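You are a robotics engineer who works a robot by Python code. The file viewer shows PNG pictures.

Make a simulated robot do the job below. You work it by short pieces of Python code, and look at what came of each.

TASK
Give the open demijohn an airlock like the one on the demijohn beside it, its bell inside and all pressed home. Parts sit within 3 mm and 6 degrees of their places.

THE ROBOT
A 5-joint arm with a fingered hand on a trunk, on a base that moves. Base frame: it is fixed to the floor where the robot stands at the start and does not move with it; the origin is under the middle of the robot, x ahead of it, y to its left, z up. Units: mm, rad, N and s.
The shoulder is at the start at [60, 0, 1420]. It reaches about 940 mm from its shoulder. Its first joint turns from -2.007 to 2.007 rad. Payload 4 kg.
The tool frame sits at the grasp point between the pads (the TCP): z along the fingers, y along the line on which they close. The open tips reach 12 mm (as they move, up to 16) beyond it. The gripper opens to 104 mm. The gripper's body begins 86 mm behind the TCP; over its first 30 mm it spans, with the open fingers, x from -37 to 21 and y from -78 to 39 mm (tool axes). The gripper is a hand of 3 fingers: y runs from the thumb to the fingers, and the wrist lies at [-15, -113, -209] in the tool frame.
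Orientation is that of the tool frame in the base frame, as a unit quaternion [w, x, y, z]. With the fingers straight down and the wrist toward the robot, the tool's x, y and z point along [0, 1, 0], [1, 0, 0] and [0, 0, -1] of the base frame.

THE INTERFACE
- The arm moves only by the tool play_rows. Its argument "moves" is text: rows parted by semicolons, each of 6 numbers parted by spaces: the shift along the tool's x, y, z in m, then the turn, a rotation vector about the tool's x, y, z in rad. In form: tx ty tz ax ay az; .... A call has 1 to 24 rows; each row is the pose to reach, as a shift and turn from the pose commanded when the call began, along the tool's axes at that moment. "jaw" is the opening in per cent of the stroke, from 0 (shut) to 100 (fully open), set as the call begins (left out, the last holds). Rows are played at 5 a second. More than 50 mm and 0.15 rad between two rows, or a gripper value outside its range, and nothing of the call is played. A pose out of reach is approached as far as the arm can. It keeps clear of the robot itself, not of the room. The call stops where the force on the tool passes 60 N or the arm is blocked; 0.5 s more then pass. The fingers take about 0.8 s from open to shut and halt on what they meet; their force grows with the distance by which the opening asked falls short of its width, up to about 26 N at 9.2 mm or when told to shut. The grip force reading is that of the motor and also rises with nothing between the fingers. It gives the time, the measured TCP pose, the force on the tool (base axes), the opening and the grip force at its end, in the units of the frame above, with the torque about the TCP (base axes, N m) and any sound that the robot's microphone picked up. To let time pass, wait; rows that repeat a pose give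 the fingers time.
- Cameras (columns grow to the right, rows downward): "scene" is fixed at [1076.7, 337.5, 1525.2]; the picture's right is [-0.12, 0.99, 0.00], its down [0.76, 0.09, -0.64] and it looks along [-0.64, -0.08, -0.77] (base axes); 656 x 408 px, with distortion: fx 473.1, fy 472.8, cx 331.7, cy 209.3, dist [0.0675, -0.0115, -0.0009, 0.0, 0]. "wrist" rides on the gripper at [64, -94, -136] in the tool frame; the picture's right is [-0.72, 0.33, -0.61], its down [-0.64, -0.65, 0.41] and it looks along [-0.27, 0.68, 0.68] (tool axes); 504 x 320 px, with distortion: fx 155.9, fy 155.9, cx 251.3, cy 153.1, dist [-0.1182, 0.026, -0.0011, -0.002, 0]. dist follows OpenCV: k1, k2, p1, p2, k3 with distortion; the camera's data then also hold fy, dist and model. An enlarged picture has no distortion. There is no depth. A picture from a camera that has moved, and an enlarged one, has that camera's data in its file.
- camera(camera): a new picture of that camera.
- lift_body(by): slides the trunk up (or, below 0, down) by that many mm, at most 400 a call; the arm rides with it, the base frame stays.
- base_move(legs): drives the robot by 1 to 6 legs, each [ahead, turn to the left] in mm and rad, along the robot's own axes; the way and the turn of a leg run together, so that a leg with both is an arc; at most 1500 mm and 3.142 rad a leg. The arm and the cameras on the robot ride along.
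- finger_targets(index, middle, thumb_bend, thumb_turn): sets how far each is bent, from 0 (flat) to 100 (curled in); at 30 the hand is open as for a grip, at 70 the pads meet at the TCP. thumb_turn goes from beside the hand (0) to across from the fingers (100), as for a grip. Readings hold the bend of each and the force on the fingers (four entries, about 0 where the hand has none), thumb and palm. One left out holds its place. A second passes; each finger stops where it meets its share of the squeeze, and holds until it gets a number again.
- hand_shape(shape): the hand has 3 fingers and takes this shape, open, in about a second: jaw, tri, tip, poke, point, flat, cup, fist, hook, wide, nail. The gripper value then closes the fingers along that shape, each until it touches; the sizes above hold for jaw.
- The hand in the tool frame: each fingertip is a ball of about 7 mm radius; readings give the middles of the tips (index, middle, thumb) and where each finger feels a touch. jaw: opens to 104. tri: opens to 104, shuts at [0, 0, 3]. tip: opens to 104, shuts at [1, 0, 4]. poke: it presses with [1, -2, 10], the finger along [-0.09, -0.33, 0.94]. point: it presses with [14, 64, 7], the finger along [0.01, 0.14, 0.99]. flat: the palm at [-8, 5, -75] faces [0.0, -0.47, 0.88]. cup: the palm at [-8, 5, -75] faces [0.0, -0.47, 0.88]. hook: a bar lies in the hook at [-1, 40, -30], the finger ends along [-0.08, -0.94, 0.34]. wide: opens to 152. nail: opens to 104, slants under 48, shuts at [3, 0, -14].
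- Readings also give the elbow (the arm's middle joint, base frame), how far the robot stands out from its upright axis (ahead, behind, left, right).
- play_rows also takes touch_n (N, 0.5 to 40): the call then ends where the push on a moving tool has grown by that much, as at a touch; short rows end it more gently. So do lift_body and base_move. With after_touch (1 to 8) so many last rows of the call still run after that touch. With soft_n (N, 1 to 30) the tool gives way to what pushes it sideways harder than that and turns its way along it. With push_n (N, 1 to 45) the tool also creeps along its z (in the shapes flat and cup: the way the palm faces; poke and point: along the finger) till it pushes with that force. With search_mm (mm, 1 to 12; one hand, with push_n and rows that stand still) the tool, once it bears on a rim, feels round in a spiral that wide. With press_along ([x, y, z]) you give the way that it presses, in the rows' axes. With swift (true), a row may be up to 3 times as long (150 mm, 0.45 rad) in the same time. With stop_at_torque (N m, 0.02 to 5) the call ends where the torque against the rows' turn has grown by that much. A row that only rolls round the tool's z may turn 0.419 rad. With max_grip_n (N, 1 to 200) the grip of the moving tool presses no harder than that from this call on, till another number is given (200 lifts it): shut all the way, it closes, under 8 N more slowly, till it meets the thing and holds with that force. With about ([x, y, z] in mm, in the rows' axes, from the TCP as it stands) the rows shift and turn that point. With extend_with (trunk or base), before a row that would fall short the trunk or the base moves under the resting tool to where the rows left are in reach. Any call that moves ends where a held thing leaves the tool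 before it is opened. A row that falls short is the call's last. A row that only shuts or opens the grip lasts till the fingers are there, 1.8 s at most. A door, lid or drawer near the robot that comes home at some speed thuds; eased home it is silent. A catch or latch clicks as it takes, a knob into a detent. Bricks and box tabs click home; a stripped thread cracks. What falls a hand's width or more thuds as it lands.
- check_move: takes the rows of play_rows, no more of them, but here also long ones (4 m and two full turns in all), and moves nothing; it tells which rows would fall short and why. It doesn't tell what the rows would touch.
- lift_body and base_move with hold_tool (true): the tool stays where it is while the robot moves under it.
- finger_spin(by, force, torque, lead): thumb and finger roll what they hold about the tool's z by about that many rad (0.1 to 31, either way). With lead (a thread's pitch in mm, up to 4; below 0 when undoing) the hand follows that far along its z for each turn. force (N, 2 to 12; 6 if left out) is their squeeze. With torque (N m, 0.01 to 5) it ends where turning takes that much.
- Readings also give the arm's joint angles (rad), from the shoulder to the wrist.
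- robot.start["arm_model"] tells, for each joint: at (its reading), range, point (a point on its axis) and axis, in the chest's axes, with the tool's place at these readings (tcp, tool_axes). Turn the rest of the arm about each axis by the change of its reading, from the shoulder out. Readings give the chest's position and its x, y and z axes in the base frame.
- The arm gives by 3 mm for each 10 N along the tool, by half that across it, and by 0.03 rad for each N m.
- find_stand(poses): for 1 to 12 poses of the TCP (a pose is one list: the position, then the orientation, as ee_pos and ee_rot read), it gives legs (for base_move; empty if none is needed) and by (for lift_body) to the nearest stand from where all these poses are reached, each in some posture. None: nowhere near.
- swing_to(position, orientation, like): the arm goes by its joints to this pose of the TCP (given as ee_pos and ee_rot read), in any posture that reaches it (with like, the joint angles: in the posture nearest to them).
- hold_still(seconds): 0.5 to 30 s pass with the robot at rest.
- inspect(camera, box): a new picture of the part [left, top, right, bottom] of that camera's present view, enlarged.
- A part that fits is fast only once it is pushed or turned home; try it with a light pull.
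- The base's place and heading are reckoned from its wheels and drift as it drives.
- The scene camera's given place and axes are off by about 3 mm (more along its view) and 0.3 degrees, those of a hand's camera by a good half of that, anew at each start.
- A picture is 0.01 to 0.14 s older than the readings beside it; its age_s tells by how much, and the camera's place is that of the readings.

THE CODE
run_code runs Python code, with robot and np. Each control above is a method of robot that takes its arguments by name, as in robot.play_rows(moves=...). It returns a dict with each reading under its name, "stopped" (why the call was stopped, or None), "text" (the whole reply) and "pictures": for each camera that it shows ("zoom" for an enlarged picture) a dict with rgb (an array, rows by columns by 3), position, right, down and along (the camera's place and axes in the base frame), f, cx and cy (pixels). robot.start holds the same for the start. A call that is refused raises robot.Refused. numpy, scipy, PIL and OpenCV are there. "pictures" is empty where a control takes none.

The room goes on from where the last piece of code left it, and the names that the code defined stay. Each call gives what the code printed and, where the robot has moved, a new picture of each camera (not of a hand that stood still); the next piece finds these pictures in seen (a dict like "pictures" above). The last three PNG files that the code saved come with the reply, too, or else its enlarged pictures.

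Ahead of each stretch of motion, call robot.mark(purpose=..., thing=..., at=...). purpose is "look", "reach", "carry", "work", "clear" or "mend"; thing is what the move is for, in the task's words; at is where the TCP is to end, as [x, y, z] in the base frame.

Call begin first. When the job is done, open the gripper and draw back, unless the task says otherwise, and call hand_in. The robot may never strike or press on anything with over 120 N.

Request:
begin()

```text
The code runs in /workdir/runs/start0.
time: 0.0
ee_pos: [308.3, -140.0, 956.8]
ee_rot: [0.206, 0.858, 0.451, 0.131]
ft_force: [-0.2, -0.3, 0.1]
moment: [0.01, 0.0, -0.02]
opening: 103.5
finger_force: 0.1
shape: jaw
bend: [30.0, 30.0, 30.0, 97.0]
finger forces: [0.0, 0.0, 0.0, 0.0, 0.0, 0.1]
fingertips: [[5.4, 57.9, 2.5], [-11.1, 59.6, 4.2], [0.1, -58.7, 1.7]]
joint angles: [0.572, 1.689, 0.0, 2.323, 0.0, -2.011, 0.044]
elbow: [338.3, -179.2, 1344.9]
trunk travel left (down, up): [-933.0, 57.0]
robot x, y, heading: [1.5, -1.1, 0.001]
stands out: [424.0, 286.0, 326.0, 326.0]
chest position: [1.3, 0.2, 1419.1]
chest axes: [[1.0, 0.0, 0.0], [0.0, 1.0, 0.0], [0.0, 0.0, 1.0]]
at 0 s; pictures: scene, wrist
```

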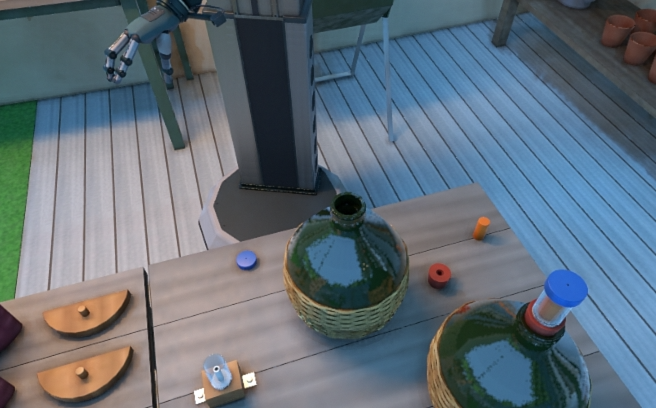

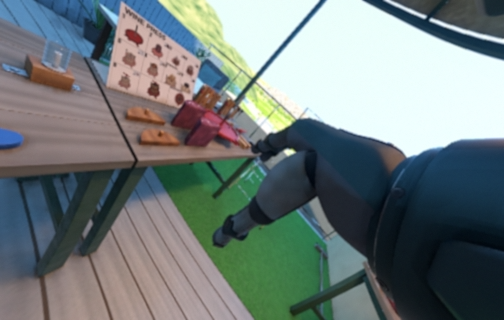

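```python
import json
from PIL import Image
print({k:(v if k not in('pictures',) else None) for k,v in robot.start.items()})
for k,v in robot.start['pictures'].items():
    print(k,{a:b for a,b in v.items() if a!='rgb'})
def insp(cam,box,name):
    r=robot.inspect(camera=cam,box=box)
    p=r['pictures']['zoom']
    Image.fromarray(p['rgb']).save(name+'.png')
    print(name,p['rgb'].shape,{a:b for a,b in p.items() if a!='rgb'})
    return p
Z={}
Z['model']=insp('scene',[490,255,620,365],'model')
Z['body']=insp('scene',[175,338,275,408],'body')
Z['bb']=insp('scene',[410,205,510,300],'bb')
```

```text
{'stopped': None, 'text': 'time: 0.0\nee_pos: [308.3, -140.0, 956.8]\nee_rot: [0.206, 0.858, 0.451, 0.131]\nft_force: [-0.2, -0.3, 0.1]\nmoment: [0.01, 0.0, -0.02]\nopening: 103.5\nfinger_force: 0.1\nshape: jaw\nbend: [30.0, 30.0, 30.0, 97.0]\nfinger forces: [0.0, 0.0, 0.0, 0.0, 0.0, 0.1]\nfingertips: [[5.4, 57.9, 2.5], [-11.1, 59.6, 4.2], [0.1, -58.7, 1.7]]\njoint angles: [0.572, 1.689, 0.0, 2.323, 0.0, -2.011, 0.044]\nelbow: [338.3, -179.2, 1344.9]\ntrunk travel left (down, up): [-933.0, 57.0]\nrobot x, y, heading: [1.5, -1.1, 0.001]\nstands out: [424.0, 286.0, 326.0, 326.0]\nchest position: [1.3, 0.2, 1419.1]\nchest axes: [[1.0, 0.0, 0.0], [0.0, 1.0, 0.0], [0.0, 0.0, 1.0]]', 'time': 0.0, 'ee_pos': [308.3, -140.0, 956.8], 'ee_rot': [0.206, 0.858, 0.451, 0.131], 'ft_force': [-0.2, -0.3, 0.1], 'moment': [0.01, 0.0, -0.02], 'opening': 103.5, 'finger_force': 0.1, 'shape': 'jaw', 'bend': [30.0, 30.0, 30.0, 97.0], 'finger forces': [0.0, 0.0, 0.0, 0.0, 0.0, 0.1], 'fingertips': [[5.4, 57.9, 2.5], [-11.1, 59.6, 4.2], [0.1, -58.7, 1.7]], 'joint angles': [0.572, 1.689, 0.0, 2.323, 0.0, -2.011, 0.044], 'elbow': [338.3, -179.2, 1344.9], 'trunk travel left (down, up)': [-933.0, 57.0], 'robot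 x, y, heading': [1.5, -1.1, 0.001], 'stands out': [424.0, 286.0, 326.0, 326.0], 'chest position': [1.3, 0.2, 1419.1], 'chest axes': [[1.0, 0.0, 0.0], [0.0, 1.0, 0.0], [0.0, 0.0, 1.0]], 'pictures': None, 'arm_model': {'at': [0.57212, 1.68948, 0.0, 2.32268, 0.0, -2.0101, 0.04451], 'range': [[-1.95477, 1.95477], [-0.31416, 2.70526], [0.0, 0.0], [0.03491, 2.56563], [0.0, 0.0], [-2.00713, 2.00713], [-3.00197, 3.00197]], 'point': [[60.0, 0.0, -99.9], [60.0, 0.0, 0.1], [145.0, -54.8, -12.0], [339.6, -180.1, -77.2], [286.9, -146.1, -178.9], [131.8, -46.3, -334.3], [185.3, -80.7, -363.6]], 'axis': [[0.0, 0.0, -1.0], [0.5414, 0.8408, 0.0], [0.0, 0.0, 0.0], [0.5414, 0.8408, 0.0], [0.0, 0.0, 0.0], [0.5414, 0.8408, 0.0], [0.7638, -0.4918, -0.4181]], 'slides': [False, False, False, False, False, False, False], 'tcp': [308.5, -140.2, -464.1], 'tool_axes': [[0.5564, 0.8299, 0.0404], [0.7209, -0.5064, 0.4732], [0.4131, -0.2342, -0.88]]}}
scene {'position': array([1076.7,  337.5, 1525.2]), 'right': array([-0.118,  0.993,  0.   ]), 'down': array([ 0.7629,  0.0906, -0.6401]), 'along': array([-0.6357, -0.0755, -0.7683]), 'f': 473.1, 'cx': 331.7, 'cy': 209.3, 'fy': 472.8, 'dist': array([ 0.0675, -0.0115, -0.0009,  0.    ,  0.    ]), 'model': 'radial', 'age_s': 0.095}
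wrist {'position': array([ 219.9,   -6.6, 1033.9]), 'right': array([-0.4192, -0.6187,  0.6645]), 'down': array([-0.6594, -0.2955, -0.6912]), 'along': array([ 0.624 , -0.7279, -0.2842]), 'f': 155.9, 'cx': 251.3, 'cy': 153.1, 'fy': 155.9, 'dist': array([-0.1182,  0.026 , -0.0011, -0.002 ,  0.    ]), 'model': 'radial', 'age_s': 0.032}
model (412, 656, 3) {'position': array([1076.7,  337.5, 1525.2]), 'right': array([-0.118,  0.993,  0.   ]), 'down': array([ 0.7629,  0.0906, -0.6401]), 'along': array([-0.6357, -0.0755, -0.7683]), 'f': 1787.2, 'cx': -499.5, 'cy': -169.6, 'age_s': 0.095}
body (412, 656, 3) {'position': array([1076.7,  337.5, 1525.2]), 'right': array([-0.118,  0.993,  0.   ]), 'down': array([ 0.7629,  0.0906, -0.6401]), 'along': array([-0.6357, -0.0755, -0.7683]), 'f': 2814.2, 'cx': 955.4, 'cy': -758.0, 'age_s': 0.095}
bb (412, 656, 3) {'position': array([1076.7,  337.5, 1525.2]), 'right': array([-0.118,  0.993,  0.   ]), 'down': array([ 0.7629,  0.0906, -0.6401]), 'along': array([-0.6357, -0.0755, -0.7683]), 'f': 2055.7, 'cx': -225.4, 'cy': 18.6, 'age_s': 0.095}
at 0 s; pictures: model.png, body.png, bb.png
```

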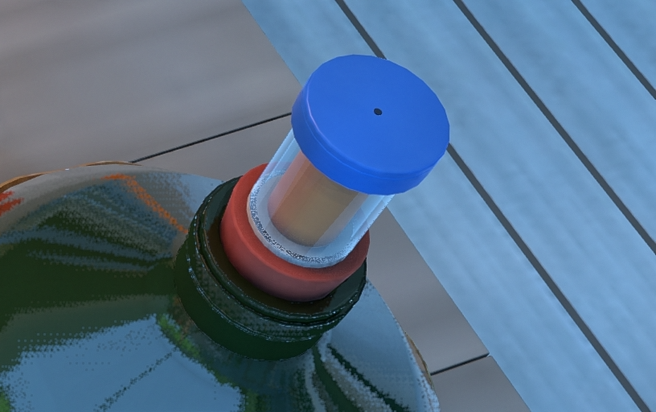

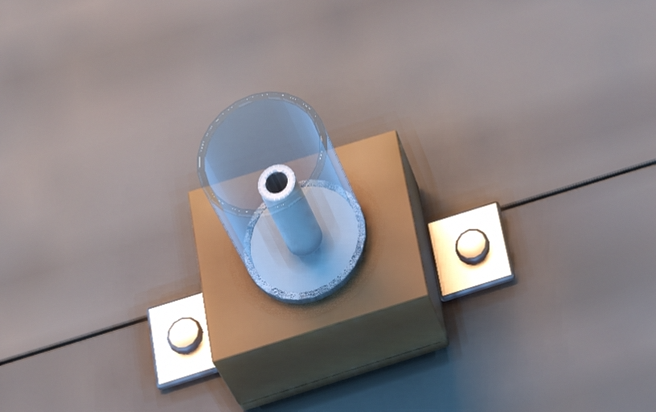

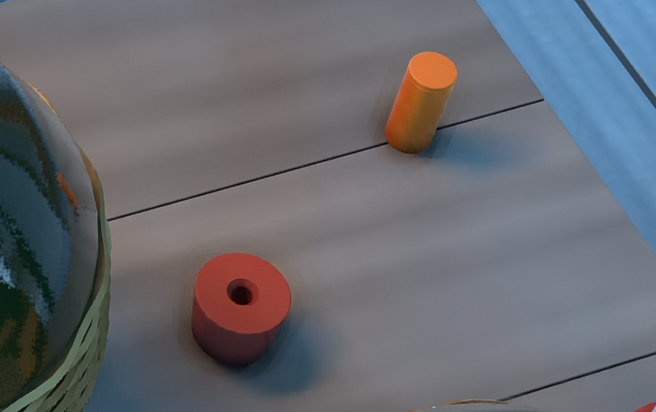

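```python
Z['cap']=insp('scene',[215,240,280,280],'cap')
Z['neck']=insp('scene',[310,180,390,240],'neck')
p=robot.camera(camera='scene')['pictures']['scene']
S0=p
Image.fromarray(p['rgb']).resize((1640,1020),Image.LANCZOS).save('s0.png')
```

```text
cap (412, 656, 3) {'position': array([1076.7,  337.5, 1525.2]), 'right': array([-0.118,  0.993,  0.   ]), 'down': array([ 0.7629,  0.0906, -0.6401]), 'along': array([-0.6357, -0.0755, -0.7683]), 'f': 4807.1, 'cx': 1180.5, 'cy': -308.6, 'age_s': 0.095}
neck (412, 656, 3) {'position': array([1076.7,  337.5, 1525.2]), 'right': array([-0.118,  0.993,  0.   ]), 'down': array([ 0.7629,  0.0906, -0.6401]), 'along': array([-0.6357, -0.0755, -0.7683]), 'f': 3245.1, 'cx': 202.7, 'cy': 200.7, 'age_s': 0.095}
at 0 s; pictures: cap.png, neck.png, s0.png
```

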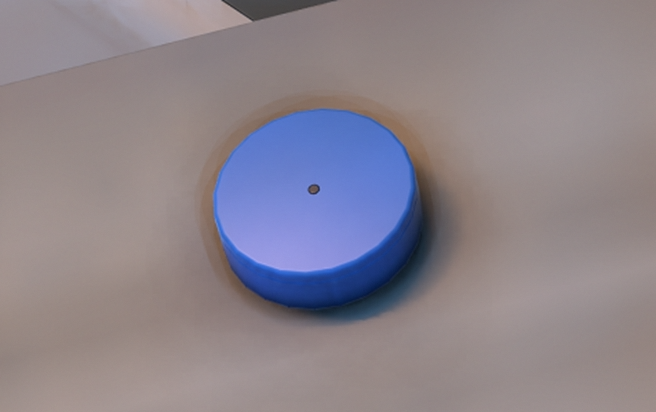

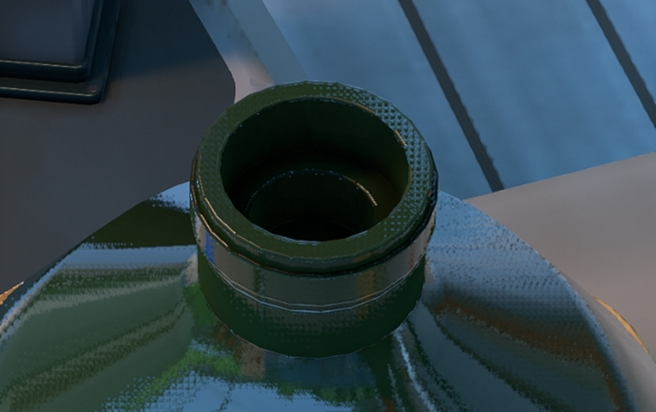

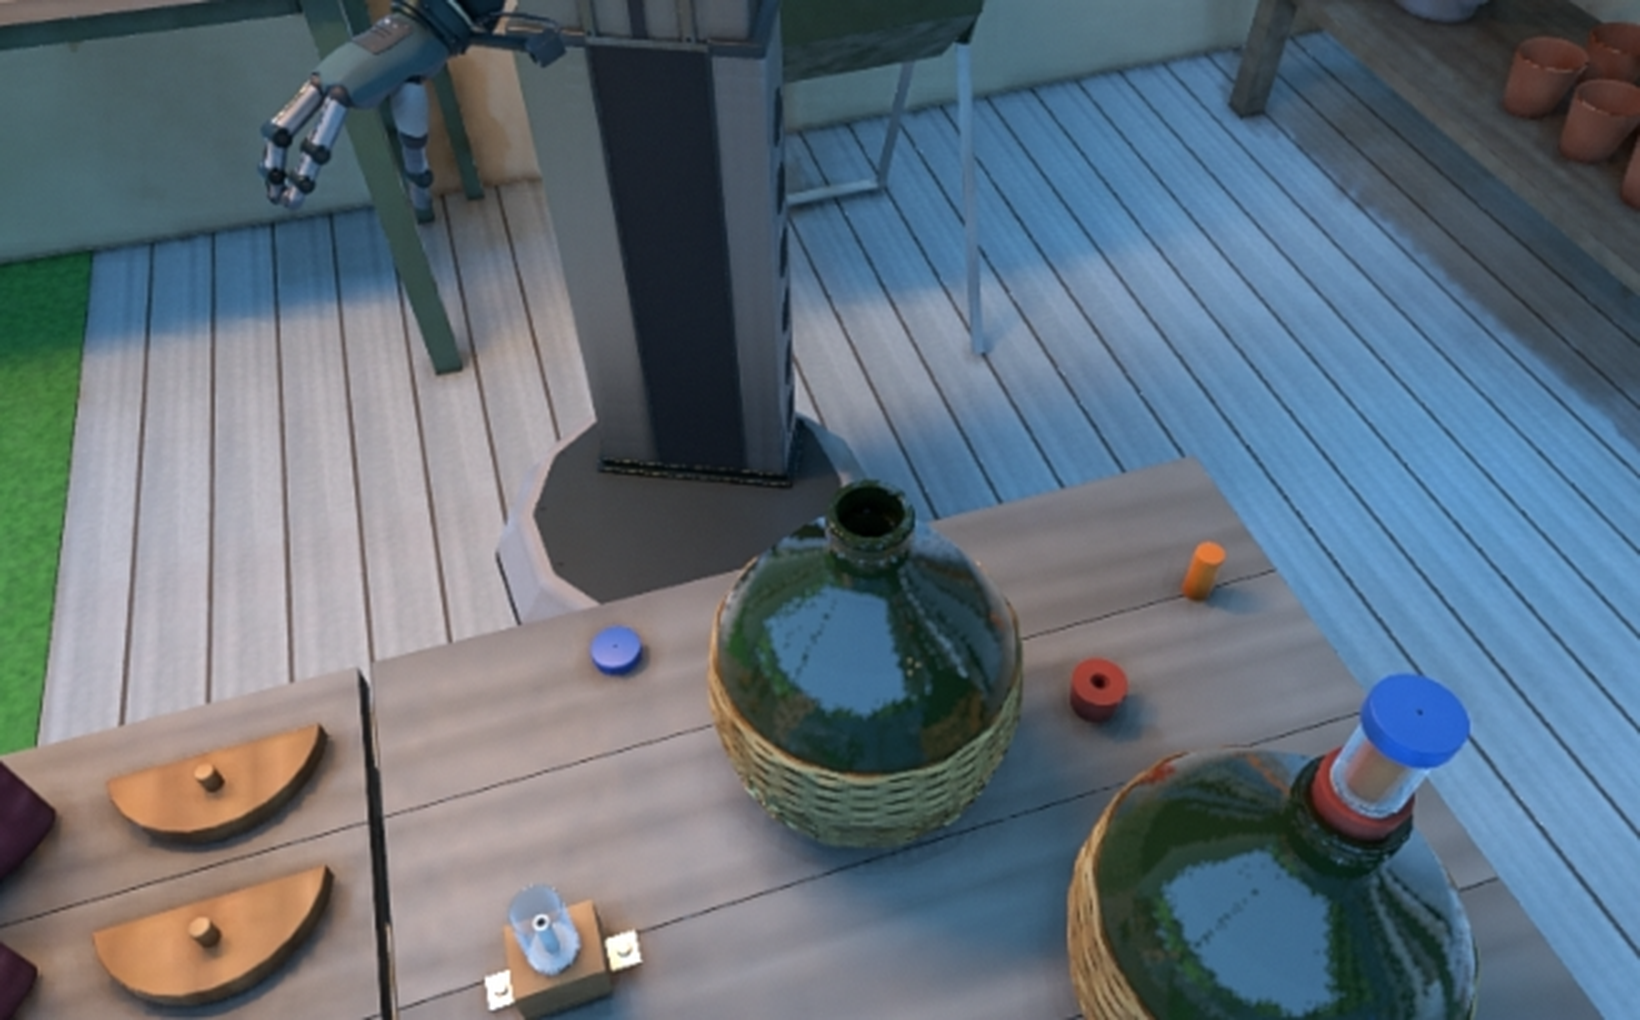

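```python
Z['w_body']=insp('wrist',[0,30,100,100],'w_body')
Z['w_cap']=insp('wrist',[0,100,170,190],'w_cap')
p=robot.camera(camera='wrist')['pictures']['wrist']
W0=p
Image.fromarray(p['rgb']).resize((1512,960),Image.LANCZOS).save('w0.png')
```

```text
w_body (319, 504, 3) {'position': array([ 219.9,   -6.6, 1033.9]), 'right': array([-0.4192, -0.6187,  0.6645]), 'down': array([-0.6594, -0.2955, -0.6912]), 'along': array([ 0.624 , -0.7279, -0.2842]), 'f': 604.2, 'cx': 1116.7, 'cy': 544.7, 'age_s': 0.032}
w_cap (319, 504, 3) {'position': array([ 219.9,   -6.6, 1033.9]), 'right': array([-0.4192, -0.6187,  0.6645]), 'down': array([-0.6594, -0.2955, -0.6912]), 'along': array([ 0.624 , -0.7279, -0.2842]), 'f': 401.5, 'cx': 719.6, 'cy': 182.4, 'age_s': 0.032}
at 0 s; pictures: w_body.png, w_cap.png, w0.png
```

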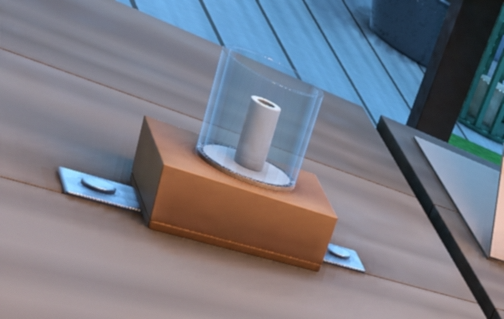

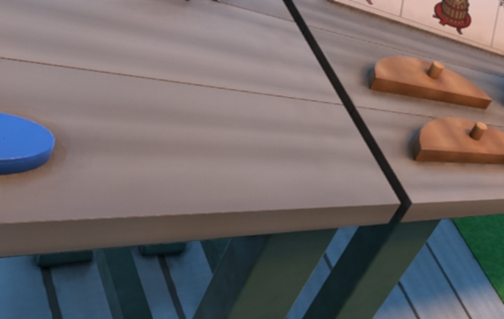

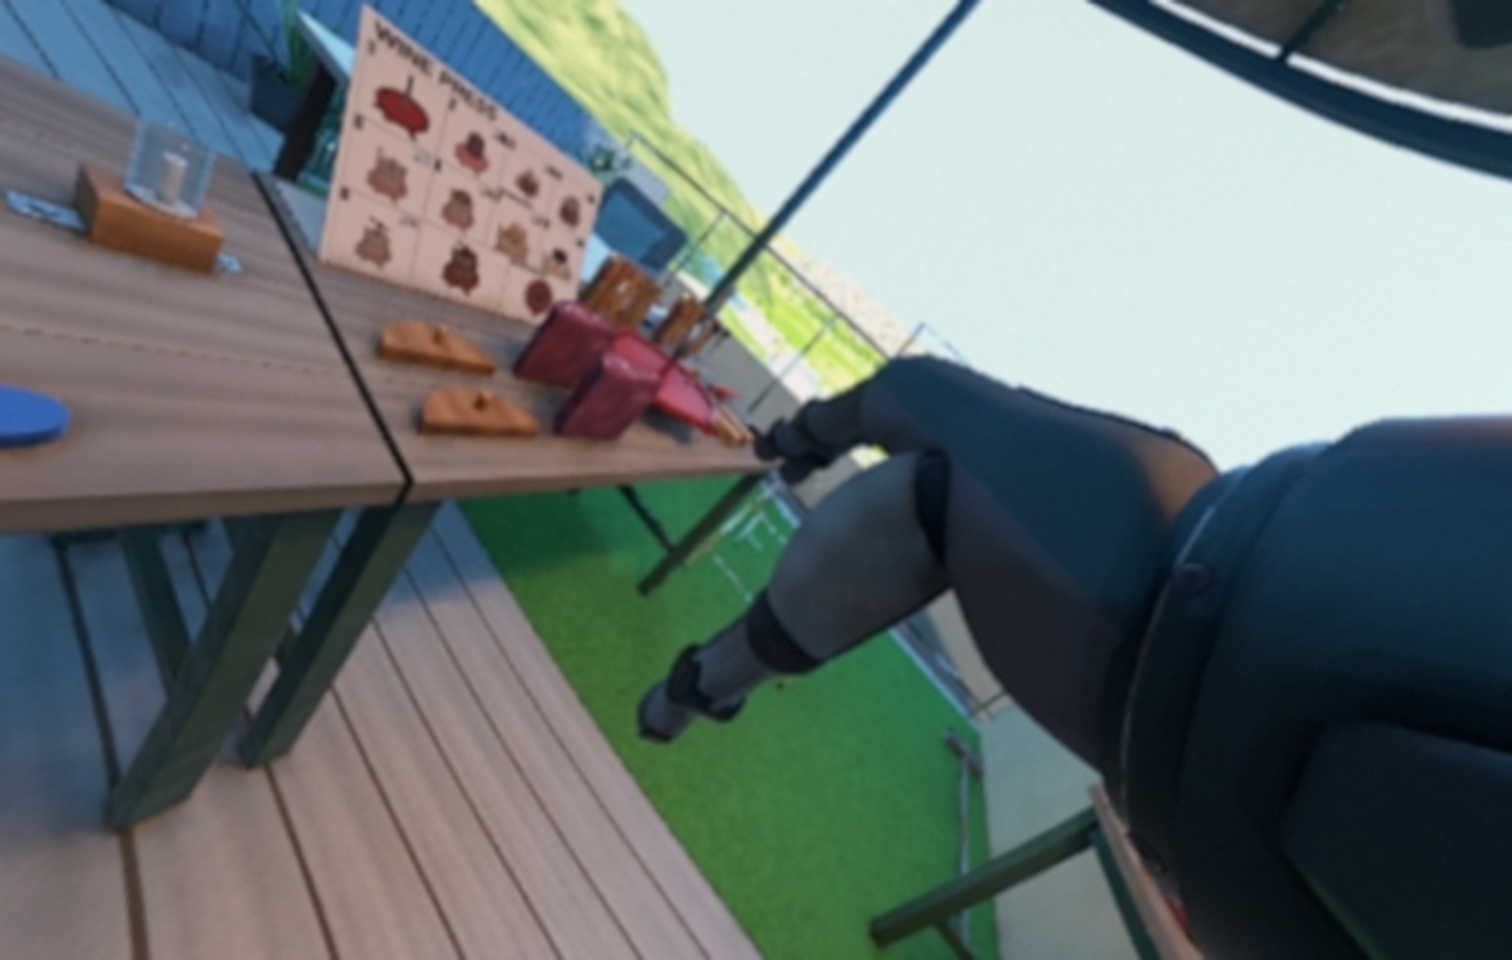

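```python
import cv2
def ray(p,u,v):
    if 'dist' in p and p['dist'] is not None:
        K=np.array([[p['f'],0,p['cx']],[0,p.get('fy',p['f']),p['cy']],[0,0,1]])
        x,y=cv2.undistortPointsIter(np.array([[[u,v]]],float),K,np.array(p['dist'],float),None,None,(3,100,1e-10))[0,0]
    else:
        x=(u-p['cx'])/p['f']; y=(v-p['cy'])/p['f']
    d=x*np.array(p['right'])+y*np.array(p['down'])+np.array(p['along'])
    return np.array(p['position'],float),d/np.linalg.norm(d)
def proj(p,X):
    X=np.atleast_2d(X)-np.array(p['position'])
    z=X@np.array(p['along']); x=X@np.array(p['right'])/z; y=X@np.array(p['down'])/z
    if 'dist' in p and p['dist'] is not None:
        k1,k2,p1,p2,k3=p['dist']; r2=x*x+y*y; s=1+k1*r2+k2*r2**2+k3*r2**3
        x,y=x*s+2*p1*x*y+p2*(r2+2*x*x), y*s+p1*(r2+2*y*y)+2*p2*x*y
    return np.c_[p['f']*x+p['cx'],p.get('fy',p['f'])*y+p['cy']]
def tri(*obs):
    A=np.zeros((3,3));b=np.zeros(3);R=[]
    for p,u,v in obs:
        o,d=ray(p,u,v);M=np.eye(3)-np.outer(d,d);A+=M;b+=M@o;R.append((o,M))
    X=np.linalg.solve(A,b)
    return X.round(1),[round(float(np.linalg.norm(M@(X-o))),1) for o,M in R]
def onz(p,u,v,z):
    o,d=ray(p,u,v);return o+d*(z-o[2])/d[2]
print('tube',tri((Z['body'],276,182),(Z['w_body'],265,101)))
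print('bolt+',tri((Z['body'],471,243),(Z['w_body'],97,182)))
print('bolt-',tri((Z['body'],184,333),(Z['w_body'],339,251)))
print('stand near+',tri((Z['body'],396,130),(Z['w_body'],162,165)))
print('stand far+',tri((Z['body'],428,295),(Z['w_body'],145,115)))
print('stand near-',tri((Z['body'],189,192),(Z['w_body'],338,219)))
print('plate near+',tri((Z['body'],497,202),(Z['w_body'],66,192)))
print('plate far+',tri((Z['body'],513,275),(Z['w_body'],58,166)))
print('corner',tri((S0,372/2.5-.3,662/2.5-.3),(Z['w_cap'],401,204)))
print('peg1',tri((S0,206/2.5-.3,773/2.5-.3),(Z['w_cap'],481,125)))
print('peg2',tri((S0,202/2.5-.3,927/2.5-.3),(Z['w_cap'],438,64)))
```

```text
tube (array([811.5, 121. , 785. ]), [1.8, 1.8])
bolt+ (array([793.7, 159.2, 704.3]), [1.8, 1.8])
bolt- (array([828.5,  82.6, 703.6]), [2.2, 2.2])
stand near+ (array([776.2, 137.7, 739.1]), [1.9, 1.9])
stand far+ (array([821.6, 158.1, 740.1]), [2.1, 2.1])
stand near- (array([800.9,  83.3, 739.4]), [2.5, 2.5])
plate near+ (array([779.3, 163. , 699.8]), [2.0, 2.0])
plate far+ (array([800.3, 172.7, 700.8]), [1.9, 1.9])
corner (array([ 583. , -103.6,  697.8]), [3.0, 3.0])
peg1 (array([ 711.5, -165.5,  737.3]), [3.2, 3.2])
peg2 (array([ 819.7, -115.5,  737.7]), [3.0, 3.0])
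at 0 s; pictures: none, as the robot has not moved
```

```python
from scipy.optimize import least_squares
from scipy import ndimage as ndi
def circ(c,r,n=72):
    t=np.linspace(0,2*np.pi,n,endpoint=False)
    return np.c_[c[0]+r*np.cos(t),c[1]+r*np.sin(t),np.full(n,c[2])]
def fitc(p,pts,z):
    P=np.array([onz(p,u,v,z) for u,v in pts])[:,:2]
    f=lambda a:np.linalg.norm(P-a[:2],axis=1)-a[2]
    s=least_squares(f,[*P.mean(0),10])
    return s.x.round(2),round(float(np.std(s.fun)),2)
def show(p,name,curves=(),box=None,k=2,gam=1.0):
    im=p['rgb']
    if gam!=1: im=(255*(im/255.)**gam).astype(np.uint8)
    if box is None: box=[0,0,im.shape[1],im.shape[0]]
    im=im[box[1]:box[3],box[0]:box[2]]
    im=cv2.resize(im,None,fx=k,fy=k,interpolation=cv2.INTER_CUBIC).copy()
    for C in curves:
        for u,v in proj(p,C):
            cv2.circle(im,(int(round((u-box[0]+.5)*k-.5)),int(round((v-box[1]+.5)*k-.5))),1,(255,255,0),-1)
    Image.fromarray(im).save(name+'.png')
Z['bung']=insp('scene',[415,255,465,295],'bung')
Z['bell']=insp('scene',[460,208,505,248],'bell')
Z['mod2']=insp('scene',[505,262,600,355],'mod2')
```

```text
bung (412, 656, 3) {'position': array([1076.7,  337.5, 1525.2]), 'right': array([-0.118,  0.993,  0.   ]), 'down': array([ 0.7629,  0.0906, -0.6401]), 'along': array([-0.6357, -0.0755, -0.7683]), 'f': 4877.6, 'cx': -782.9, 'cy': -469.6, 'age_s': 0.095}
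bell (412, 656, 3) {'position': array([1076.7,  337.5, 1525.2]), 'right': array([-0.118,  0.993,  0.   ]), 'down': array([ 0.7629,  0.0906, -0.6401]), 'along': array([-0.6357, -0.0755, -0.7683]), 'f': 4887.5, 'cx': -1219.0, 'cy': 13.3, 'age_s': 0.095}
mod2 (412, 656, 3) {'position': array([1076.7,  337.5, 1525.2]), 'right': array([-0.118,  0.993,  0.   ]), 'down': array([ 0.7629,  0.0906, -0.6401]), 'along': array([-0.6357, -0.0755, -0.7683]), 'f': 2115.6, 'cx': -642.2, 'cy': -231.7, 'age_s': 0.095}
at 0 s; pictures: bung.png, bell.png, mod2.png
```

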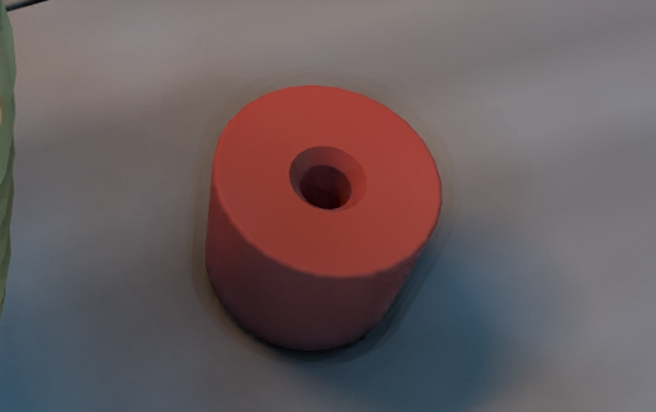

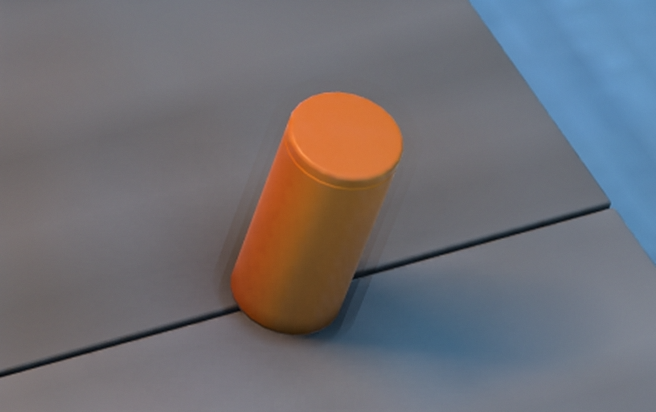

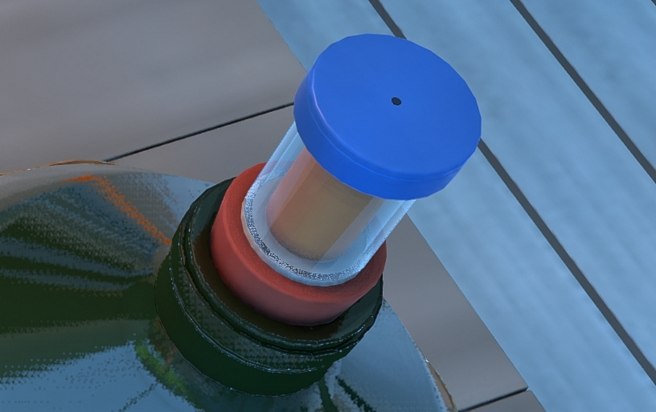

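```python
ZT=698.5
def fitco(rings,x0,fix):
    # rings: list of (pic, pts, zname, rname)
    names=[k for k in x0 if k not in fix]
    def res(a):
        d=dict(x0);d.update(zip(names,a));d.update(fix);out=[]
        for p,pts,zn,rn in rings:
            z=eval(zn,{},d);r=eval(rn,{},d)
            for u,v in pts:
                X=onz(p,u,v,z);out.append(np.hypot(X[0]-d['x'],X[1]-d['y'])-r)
        return np.array(out)
    s=least_squares(res,[x0[k] for k in names])
    d=dict(zip(names,s.x.round(2).tolist()));d.update(fix)
    print(d,'rms',np.std(s.fun).round(2))
    return d
bung=fitco([(Z['bung'],[(310,85),(360,95),(410,127),(441,195),(425,243),(385,270),(335,277),(280,264),(235,230),(212,175),(225,127),(262,95)],'zt','rt'),
 (Z['bung'],[(206,260),(215,293),(245,328),(280,346),(315,350),(350,343),(380,322)],'z0','rb'),
 (Z['bung'],[(289,175),(325,146),(367,181),(331,209),(303,199),(355,157)],'zt','rh')],dict(x=600,y=500,zt=735,rt=22,rb=20,rh=7,z0=ZT),dict(z0=ZT))
bell=fitco([(Z['bell'],[(338,92),(375,102),(403,143),(390,172),(355,181),(315,170),(289,130),(303,101)],'zt','r'),
 (Z['bell'],[(231,283),(240,308),(265,327),(297,334),(325,327),(342,310)],'z0','r')],dict(x=500,y=550,zt=750,r=12,z0=ZT),dict(z0=ZT))
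cap=fitco([(Z['cap'],[(325,109),(375,121),(408,152),(416,185),(400,230),(360,260),(300,272),(250,257),(220,225),(214,200),(230,155),(270,121)],'zt','r'),
 (Z['cap'],[(228,262),(255,292),(300,308),(345,304),(390,280),(415,245)],'z0','r')],dict(x=550,y=100,zt=712,r=21,z0=ZT),dict(z0=ZT))
body=fitco([(Z['body'],[(268,92),(305,104),(328,140),(320,180),(235,213),(207,193),(197,163),(205,130),(232,102)],'zt','r'),
 (Z['body'],[(244,255),(255,283),(297,304),(335,292),(360,263),(367,230)],'z0','r')],dict(x=811,y=121,zt=800,r=19,z0=739.5),dict(z0=739.5))
print(onz(Z['cap'],314,189,cap['zt']))
```

```text
{'x': 1419.28, 'y': 238.27, 'zt': 2046.33, 'rt': 14.16, 'rb': 887.96, 'rh': 4.77, 'z0': 698.5} rms 2.68
{'x': 171267.55, 'y': -57194.66, 'zt': 758.18, 'r': 180334.95, 'z0': 698.5} rms 6.78
{'x': 554.67, 'y': 98.69, 'zt': 711.3, 'r': 20.13, 'z0': 698.5} rms 0.26
{'x': 810.68, 'y': 122.54, 'zt': 803.6, 'r': 16.98, 'z0': 739.5} rms 0.34
[554.49547602  98.45355757 711.3       ]
at 0 s; pictures: none, as the robot has not moved
```

```python
g=onz(Z['bung'],327,180,730);print(g)
bung=fitco([(Z['bung'],[(310,85),(360,95),(410,127),(441,195),(425,243),(385,270),(335,277),(280,264),(235,230),(212,175),(225,127),(262,95)],'zt','rt'),
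 (Z['bung'],[(206,260),(215,293),(245,328),(280,346),(315,350),(350,343),(380,322)],'z0','rb'),
 (Z['bung'],[(289,175),(325,146),(367,181),(331,209),(303,199),(355,157)],'zt','rh')],dict(x=g[0],y=g[1],zt=730,rt=22,rb=20,rh=7,z0=ZT),dict(z0=ZT))
g=onz(Z['bell'],345,136,750);print(g)
bell=fitco([(Z['bell'],[(338,92),(375,102),(403,143),(390,172),(355,181),(315,170),(289,130),(303,101)],'zt','r'),
 (Z['bell'],[(231,283),(240,308),(265,327),(297,334),(325,327),(342,310)],'z0','r')],dict(x=g[0],y=g[1],zt=750,r=12,z0=ZT),dict(z0=ZT))
M=Z['mod2']
for z in (1000,1050,1100,1150):
    print(z,fitc(M,[(365,34),(410,41),(455,70),(481,120),(470,155),(440,173),(400,172),(350,150),(320,110),(313,70),(330,45)],z),onz(M,396,101,z).round(1))
N=Z['neck']
for z in (950,1000,1050):
    print(z,fitc(N,[(315,97),(370,111),(409,165),(395,210),(360,233),(315,241),(260,228),(228,195),(221,165),(240,125),(275,103)],z))
show(Z['bung'],'a',[circ([bung['x'],bung['y'],bung['zt']],bung['rt']),circ([bung['x'],bung['y'],ZT],bung['rb'])])
show(Z['mod2'],'b',box=[130,20,500,412],k=3,gam=0.7)
show(Z['neck'],'c',box=[150,50,500,380],k=3,gam=0.6)
```

```text
[554.0987111  488.91357399 730.        ]
{'x': 554.6, 'y': 488.83, 'zt': 730.96, 'rt': 21.58, 'rb': 18.21, 'rh': 7.26, 'z0': 698.5} rms 0.31
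[430.04163518 579.17578608 750.        ]
{'x': 430.43, 'y': 579.39, 'zt': 750.37, 'r': 11.54, 'z0': 698.5} rms 0.19
1000 (array([730.45, 594.89,  23.11]), 0.22) [ 730.  595. 1000.]
1050 (array([763.42, 570.38,  20.91]), 0.2) [ 763.   570.5 1050. ]
1100 (array([796.38, 545.88,  18.71]), 0.18) [ 796.  546. 1100.]
1150 (array([829.34, 521.38,  16.51]), 0.16) [ 829.   521.5 1150. ]
950 (array([587.81, 305.8 ,  22.01]), 0.13)
1000 (array([630.3 , 308.55,  20.09]), 0.12)
1050 (array([672.8 , 311.31,  18.18]), 0.11)
at 0 s; pictures: a.png, b.png, c.png
```

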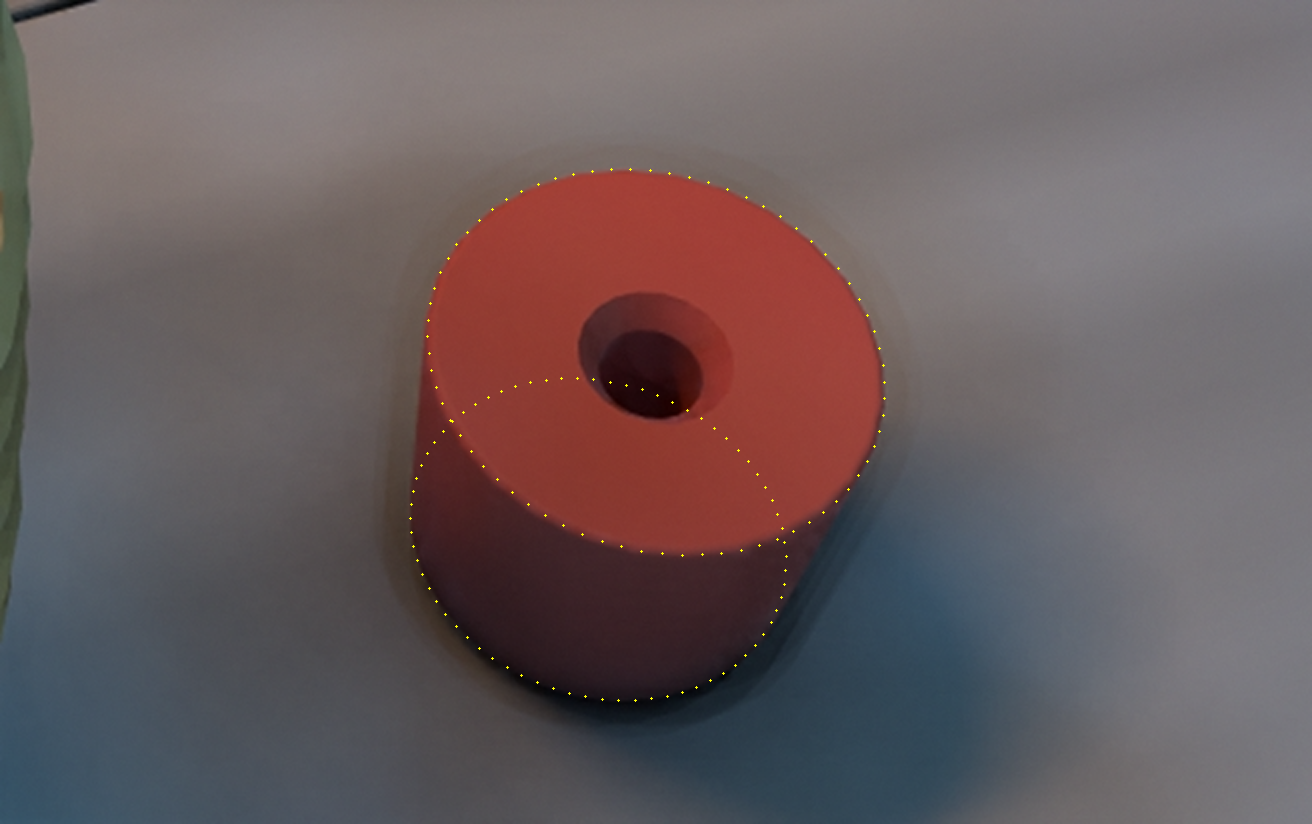

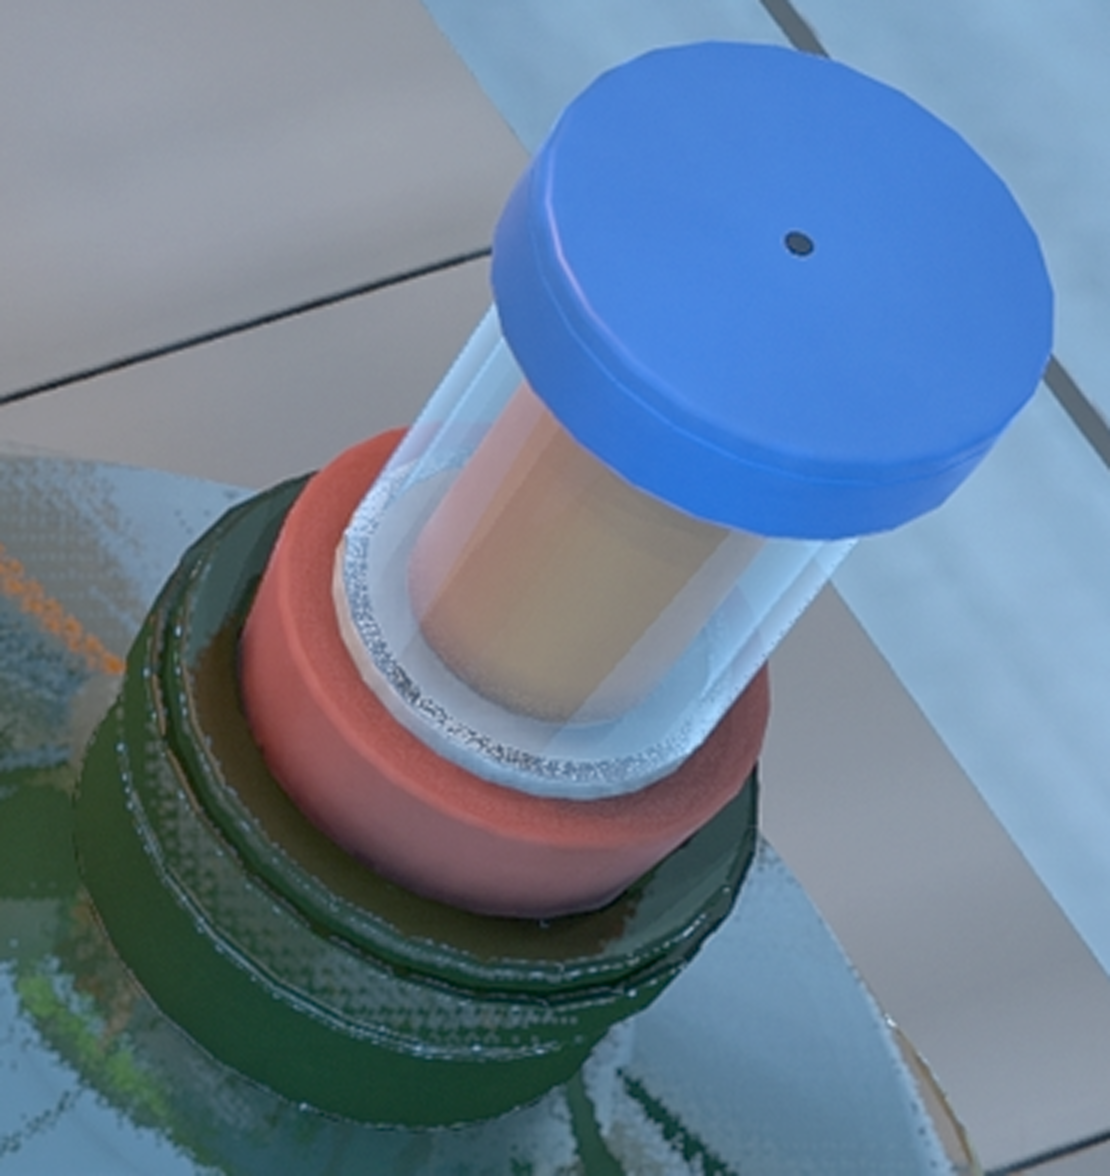

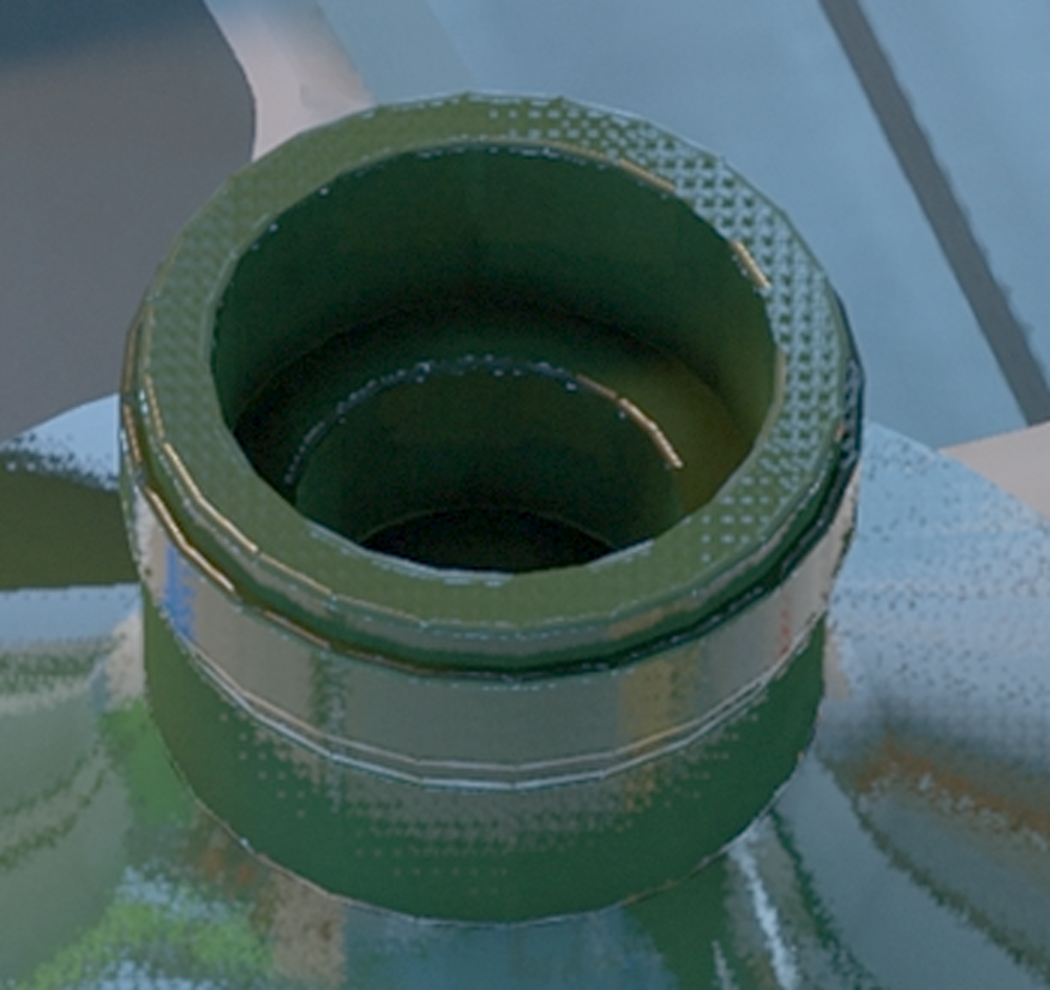

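```python
def cv(pts,box,k): return [((u+.5)/k-.5+box[0],(v+.5)/k-.5+box[1]) for u,v in pts]
b=[130,20]
rings=[(M,cv([(715,41),(800,52),(900,92),(1000,175),(1053,290),(1040,375),(990,435),(900,465),(790,455),(680,405),(590,320),(548,210),(562,120),(625,62)],b,3),'zc','rc'),
(M,cv([(492,270),(503,335),(560,425),(650,493),(740,530),(830,538),(900,525),(945,500)],b,3),'zcb','rc'),
(M,cv([(336,570),(345,640),(400,720),(480,778),(570,799),(650,790),(710,755)],b,3),'zb','rb'),
(M,cv([(400,428),(330,460),(285,540),(283,620),(330,720),(420,800),(520,840),(620,845),(700,815),(760,745),(769,690)],b,3),'zg','rg'),
(M,cv([(241,660),(255,735),(320,825),(420,890),(520,917),(600,908)],b,3),'zn','ri'),
(M,cv([(300,478),(215,530),(183,620),(195,730),(270,850),(390,935),(520,970),(630,960),(720,900),(757,820)],b,3),'zn','ro'),
(M,cv([(410,590),(440,660),(500,705),(570,722),(640,705)],b,3),'zl','rl'),
]
mod=fitco(rings,dict(x=775,y=561,zc=1068,rc=20.1,zcb=1055,zb=1005,rb=17,zg=1003,rg=21.6,zn=990,ri=20.3,ro=26,zl=1008,rl=11.5),dict(rc=20.13))
mod=fitco(rings,dict(x=775,y=561,zc=1068,rc=20.1,zcb=1055,zb=1005,rb=17,zg=1003,rg=21.6,zn=990,ri=20.3,ro=26,zl=1008,rl=11.5),dict(rc=20.13,rb=17,rg=21.58,rl=11.5))
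b=[150,50]
nr=[(N,cv([(490,143),(600,152),(700,205),(765,290),(779,370),(750,470),(660,540),(520,573),(400,563),(290,505),(225,420),(212,350),(240,255),(320,185),(400,155)],b,3),'zn','ri'),
(N,cv([(500,95),(620,110),(740,170),(820,275),(845,380),(810,495),(700,590),(520,632),(380,617),(250,545),(165,440),(145,340),(190,225),(280,145),(380,107)],b,3),'zn','ro'),
(N,cv([(235,430),(290,360),(380,315),(480,302),(590,322),(690,375),(745,440)],b,3),'zl','ri'),
(N,cv([(292,470),(330,415),(400,372),(480,358),(580,378),(640,415),(680,465)],b,3),'zl','rl')]
for zn in (985,990,995,1000):
    nk=fitco(nr,dict(x=620,y=308,zn=990,ri=20.3,ro=26,zl=970,rl=15),dict(zn=zn))
```

```text
{'x': 776.74, 'y': 560.59, 'zc': 1070.0, 'zcb': 1057.55, 'zb': 1005.79, 'rb': 17.65, 'zg': 1003.4, 'rg': 21.31, 'zn': 988.33, 'ri': 20.39, 'ro': 25.81, 'zl': 1007.72, 'rl': 11.32, 'rc': 20.13} rms 0.21
{'x': 775.74, 'y': 561.36, 'zc': 1068.47, 'zcb': 1055.85, 'zb': 1002.72, 'zg': 1001.83, 'zn': 986.51, 'ri': 20.46, 'ro': 25.89, 'zl': 1006.23, 'rc': 20.13, 'rb': 17, 'rg': 21.58, 'rl': 11.5} rms 0.25
{'x': 617.63, 'y': 307.69, 'ri': 20.8, 'ro': 25.66, 'zl': 966.66, 'rl': 15.21, 'zn': 985} rms 0.23
{'x': 621.87, 'y': 307.97, 'ri': 20.61, 'ro': 25.42, 'zl': 971.83, 'rl': 15.07, 'zn': 990} rms 0.23
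{'x': 626.12, 'y': 308.24, 'ri': 20.41, 'ro': 25.18, 'zl': 977.0, 'rl': 14.93, 'zn': 995} rms 0.23
{'x': 630.37, 'y': 308.52, 'ri': 20.22, 'ro': 24.94, 'zl': 982.17, 'rl': 14.79, 'zn': 1000} rms 0.22
at 0 s; pictures: none, as the robot has not moved
```

```python
from scipy.spatial.transform import Rotation as Rot
AM=robot.start['arm_model']
def q2R(q): return Rot.from_quat([q[1],q[2],q[3],q[0]]).as_matrix()
def R2q(R): 
    q=Rot.from_matrix(R).as_quat(); return [q[3],q[0],q[1],q[2]]
R0=q2R(robot.start['ee_rot']);print(R0.round(3))
TA=np.array(AM['tool_axes']).T
if np.abs(TA-R0).max()>0.05: TA=TA.T
TA=Rot.from_matrix(TA).as_matrix()
JI=[0,1,3,5,6]
def fk(q5,chest,allp=False):
    R=np.eye(3);t=np.zeros(3);pts=[]
    for q,i in zip(q5,JI):
        a=np.array(AM['axis'][i]);a=a/np.linalg.norm(a);p=np.array(AM['point'][i])
        pts.append(R@p+t+chest)
        Ri=Rot.from_rotvec(a*(q-AM['at'][i])).as_matrix()
        t=R@(p-Ri@p)+t;R=R@Ri
    P=R@np.array(AM['tcp'])+t+chest
    return (P,R@TA,pts) if allp else (P,R@TA)
def ik(P,zdir,chest,q0=None):
    az=np.arctan2(P[1],P[0]-60)
    if q0 is None: q0=[-az,1.5,1.2,-0.8,0.04]
    def f(q):
        p,R=fk(q,chest);return np.r_[(p-P),300*(R[:,2]-zdir)]
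    s=least_squares(f,q0)
    return s.x,fk(s.x,chest)[1],np.abs(s.fun).max()
DOWN=np.array([0,0,-1.])
print('roll axis in tool',TA.T@np.array(AM['axis'][6]))
T=dict(bung=[554.6,488.8,732],bell=[430.4,579.4,750],body=[810.7,122.5,790],cap=[554.6,98.6,713],neck=[620,308,1005],neckhi=[620,308,1150])
for cz in (1200,1170):
  for k,P in T.items():
    q,R,e=ik(np.array(P,float),DOWN,np.array([1.3,0.2,cz]))
    print(cz,k,q.round(2),round(e,2),'ydir',np.degrees(np.arctan2(R[1,1],R[0,1])).round(1),'az',np.degrees(np.arctan2(P[1],P[0]-61)).round(1),[p.round() for p in fk(q,np.array([1.3,0.2,cz]),True)[2][2:4]])
# demijohn outline
cs=[circ([620,308,z],r) for z,r in((700,100),(800,112),(840,110),(880,98),(920,65),(987,26))]
show(S0,'a',cs,box=[260,170,520,360],k=5)
```

```text
[[ 0.559  0.721  0.411]
 [ 0.829 -0.508 -0.236]
 [ 0.039  0.472 -0.881]]
roll axis in tool [-2.08589018e-05  6.01814490e-01  7.98676787e-01]
1200 bung [-0.76  1.44  1.07 -0.02  0.  ] 0.0 ydir 43.5 az 44.7 [array([ 309.,  235., 1206.]), array([483., 400., 941.])]
1200 bell [-0.98  1.38  1.16 -0.04  0.  ] 0.0 ydir 56.2 az 57.5 [array([ 250.,  283., 1229.]), array([380., 477., 959.])]
1200 body [-0.14  1.51  0.72  0.27  0.  ] 0.0 ydir 8.1 az 9.3 [array([ 399.,   48., 1185.]), array([700.,  91., 999.])]
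1200 cap [-0.17  1.24  1.85 -0.59  0.  ] 0.0 ydir 9.6 az 11.3 [array([ 390.,   55., 1274.]), array([445.,  65., 922.])]
1200 neck [-0.48  0.69  1.66  0.14  0.  ] 0.0 ydir 27.5 az 28.9 [array([ 279.,  114., 1437.]), array([ 526.,  242., 1214.])]
1200 neckhi [-0.48  0.48  1.55  0.46  0.  ] 0.0 ydir 27.5 az 28.9 [array([ 230.,   88., 1484.]), array([ 526.,  242., 1359.])]
1170 bung [-0.76  1.36  1.14 -0.01  0.  ] 0.0 ydir 43.5 az 44.7 [array([ 308.,  234., 1204.]), array([483., 400., 941.])]
1170 bell [-0.98  1.3   1.23 -0.03  0.  ] 0.0 ydir 56.2 az 57.5 [array([ 249.,  280., 1226.]), array([380., 477., 959.])]
1170 body [-0.14  1.42  0.81  0.27  0.  ] 0.0 ydir 8.1 az 9.3 [array([ 399.,   48., 1185.]), array([700.,  91., 999.])]
1170 cap [-0.17  1.15  1.91 -0.57  0.  ] 0.0 ydir 9.6 az 11.3 [array([ 382.,   54., 1273.]), array([445.,  65., 922.])]
1170 neck [-0.48  0.64  1.65  0.21  0.  ] 0.0 ydir 27.5 az 28.9 [array([ 268.,  108., 1420.]), array([ 526.,  242., 1214.])]
1170 neckhi [-0.48  0.45  1.51  0.54  0.  ] 0.0 ydir 27.5 az 28.9 [array([ 223.,   84., 1459.]), array([ 526.,  242., 1359.])]
at 0 s; pictures: a.png
```

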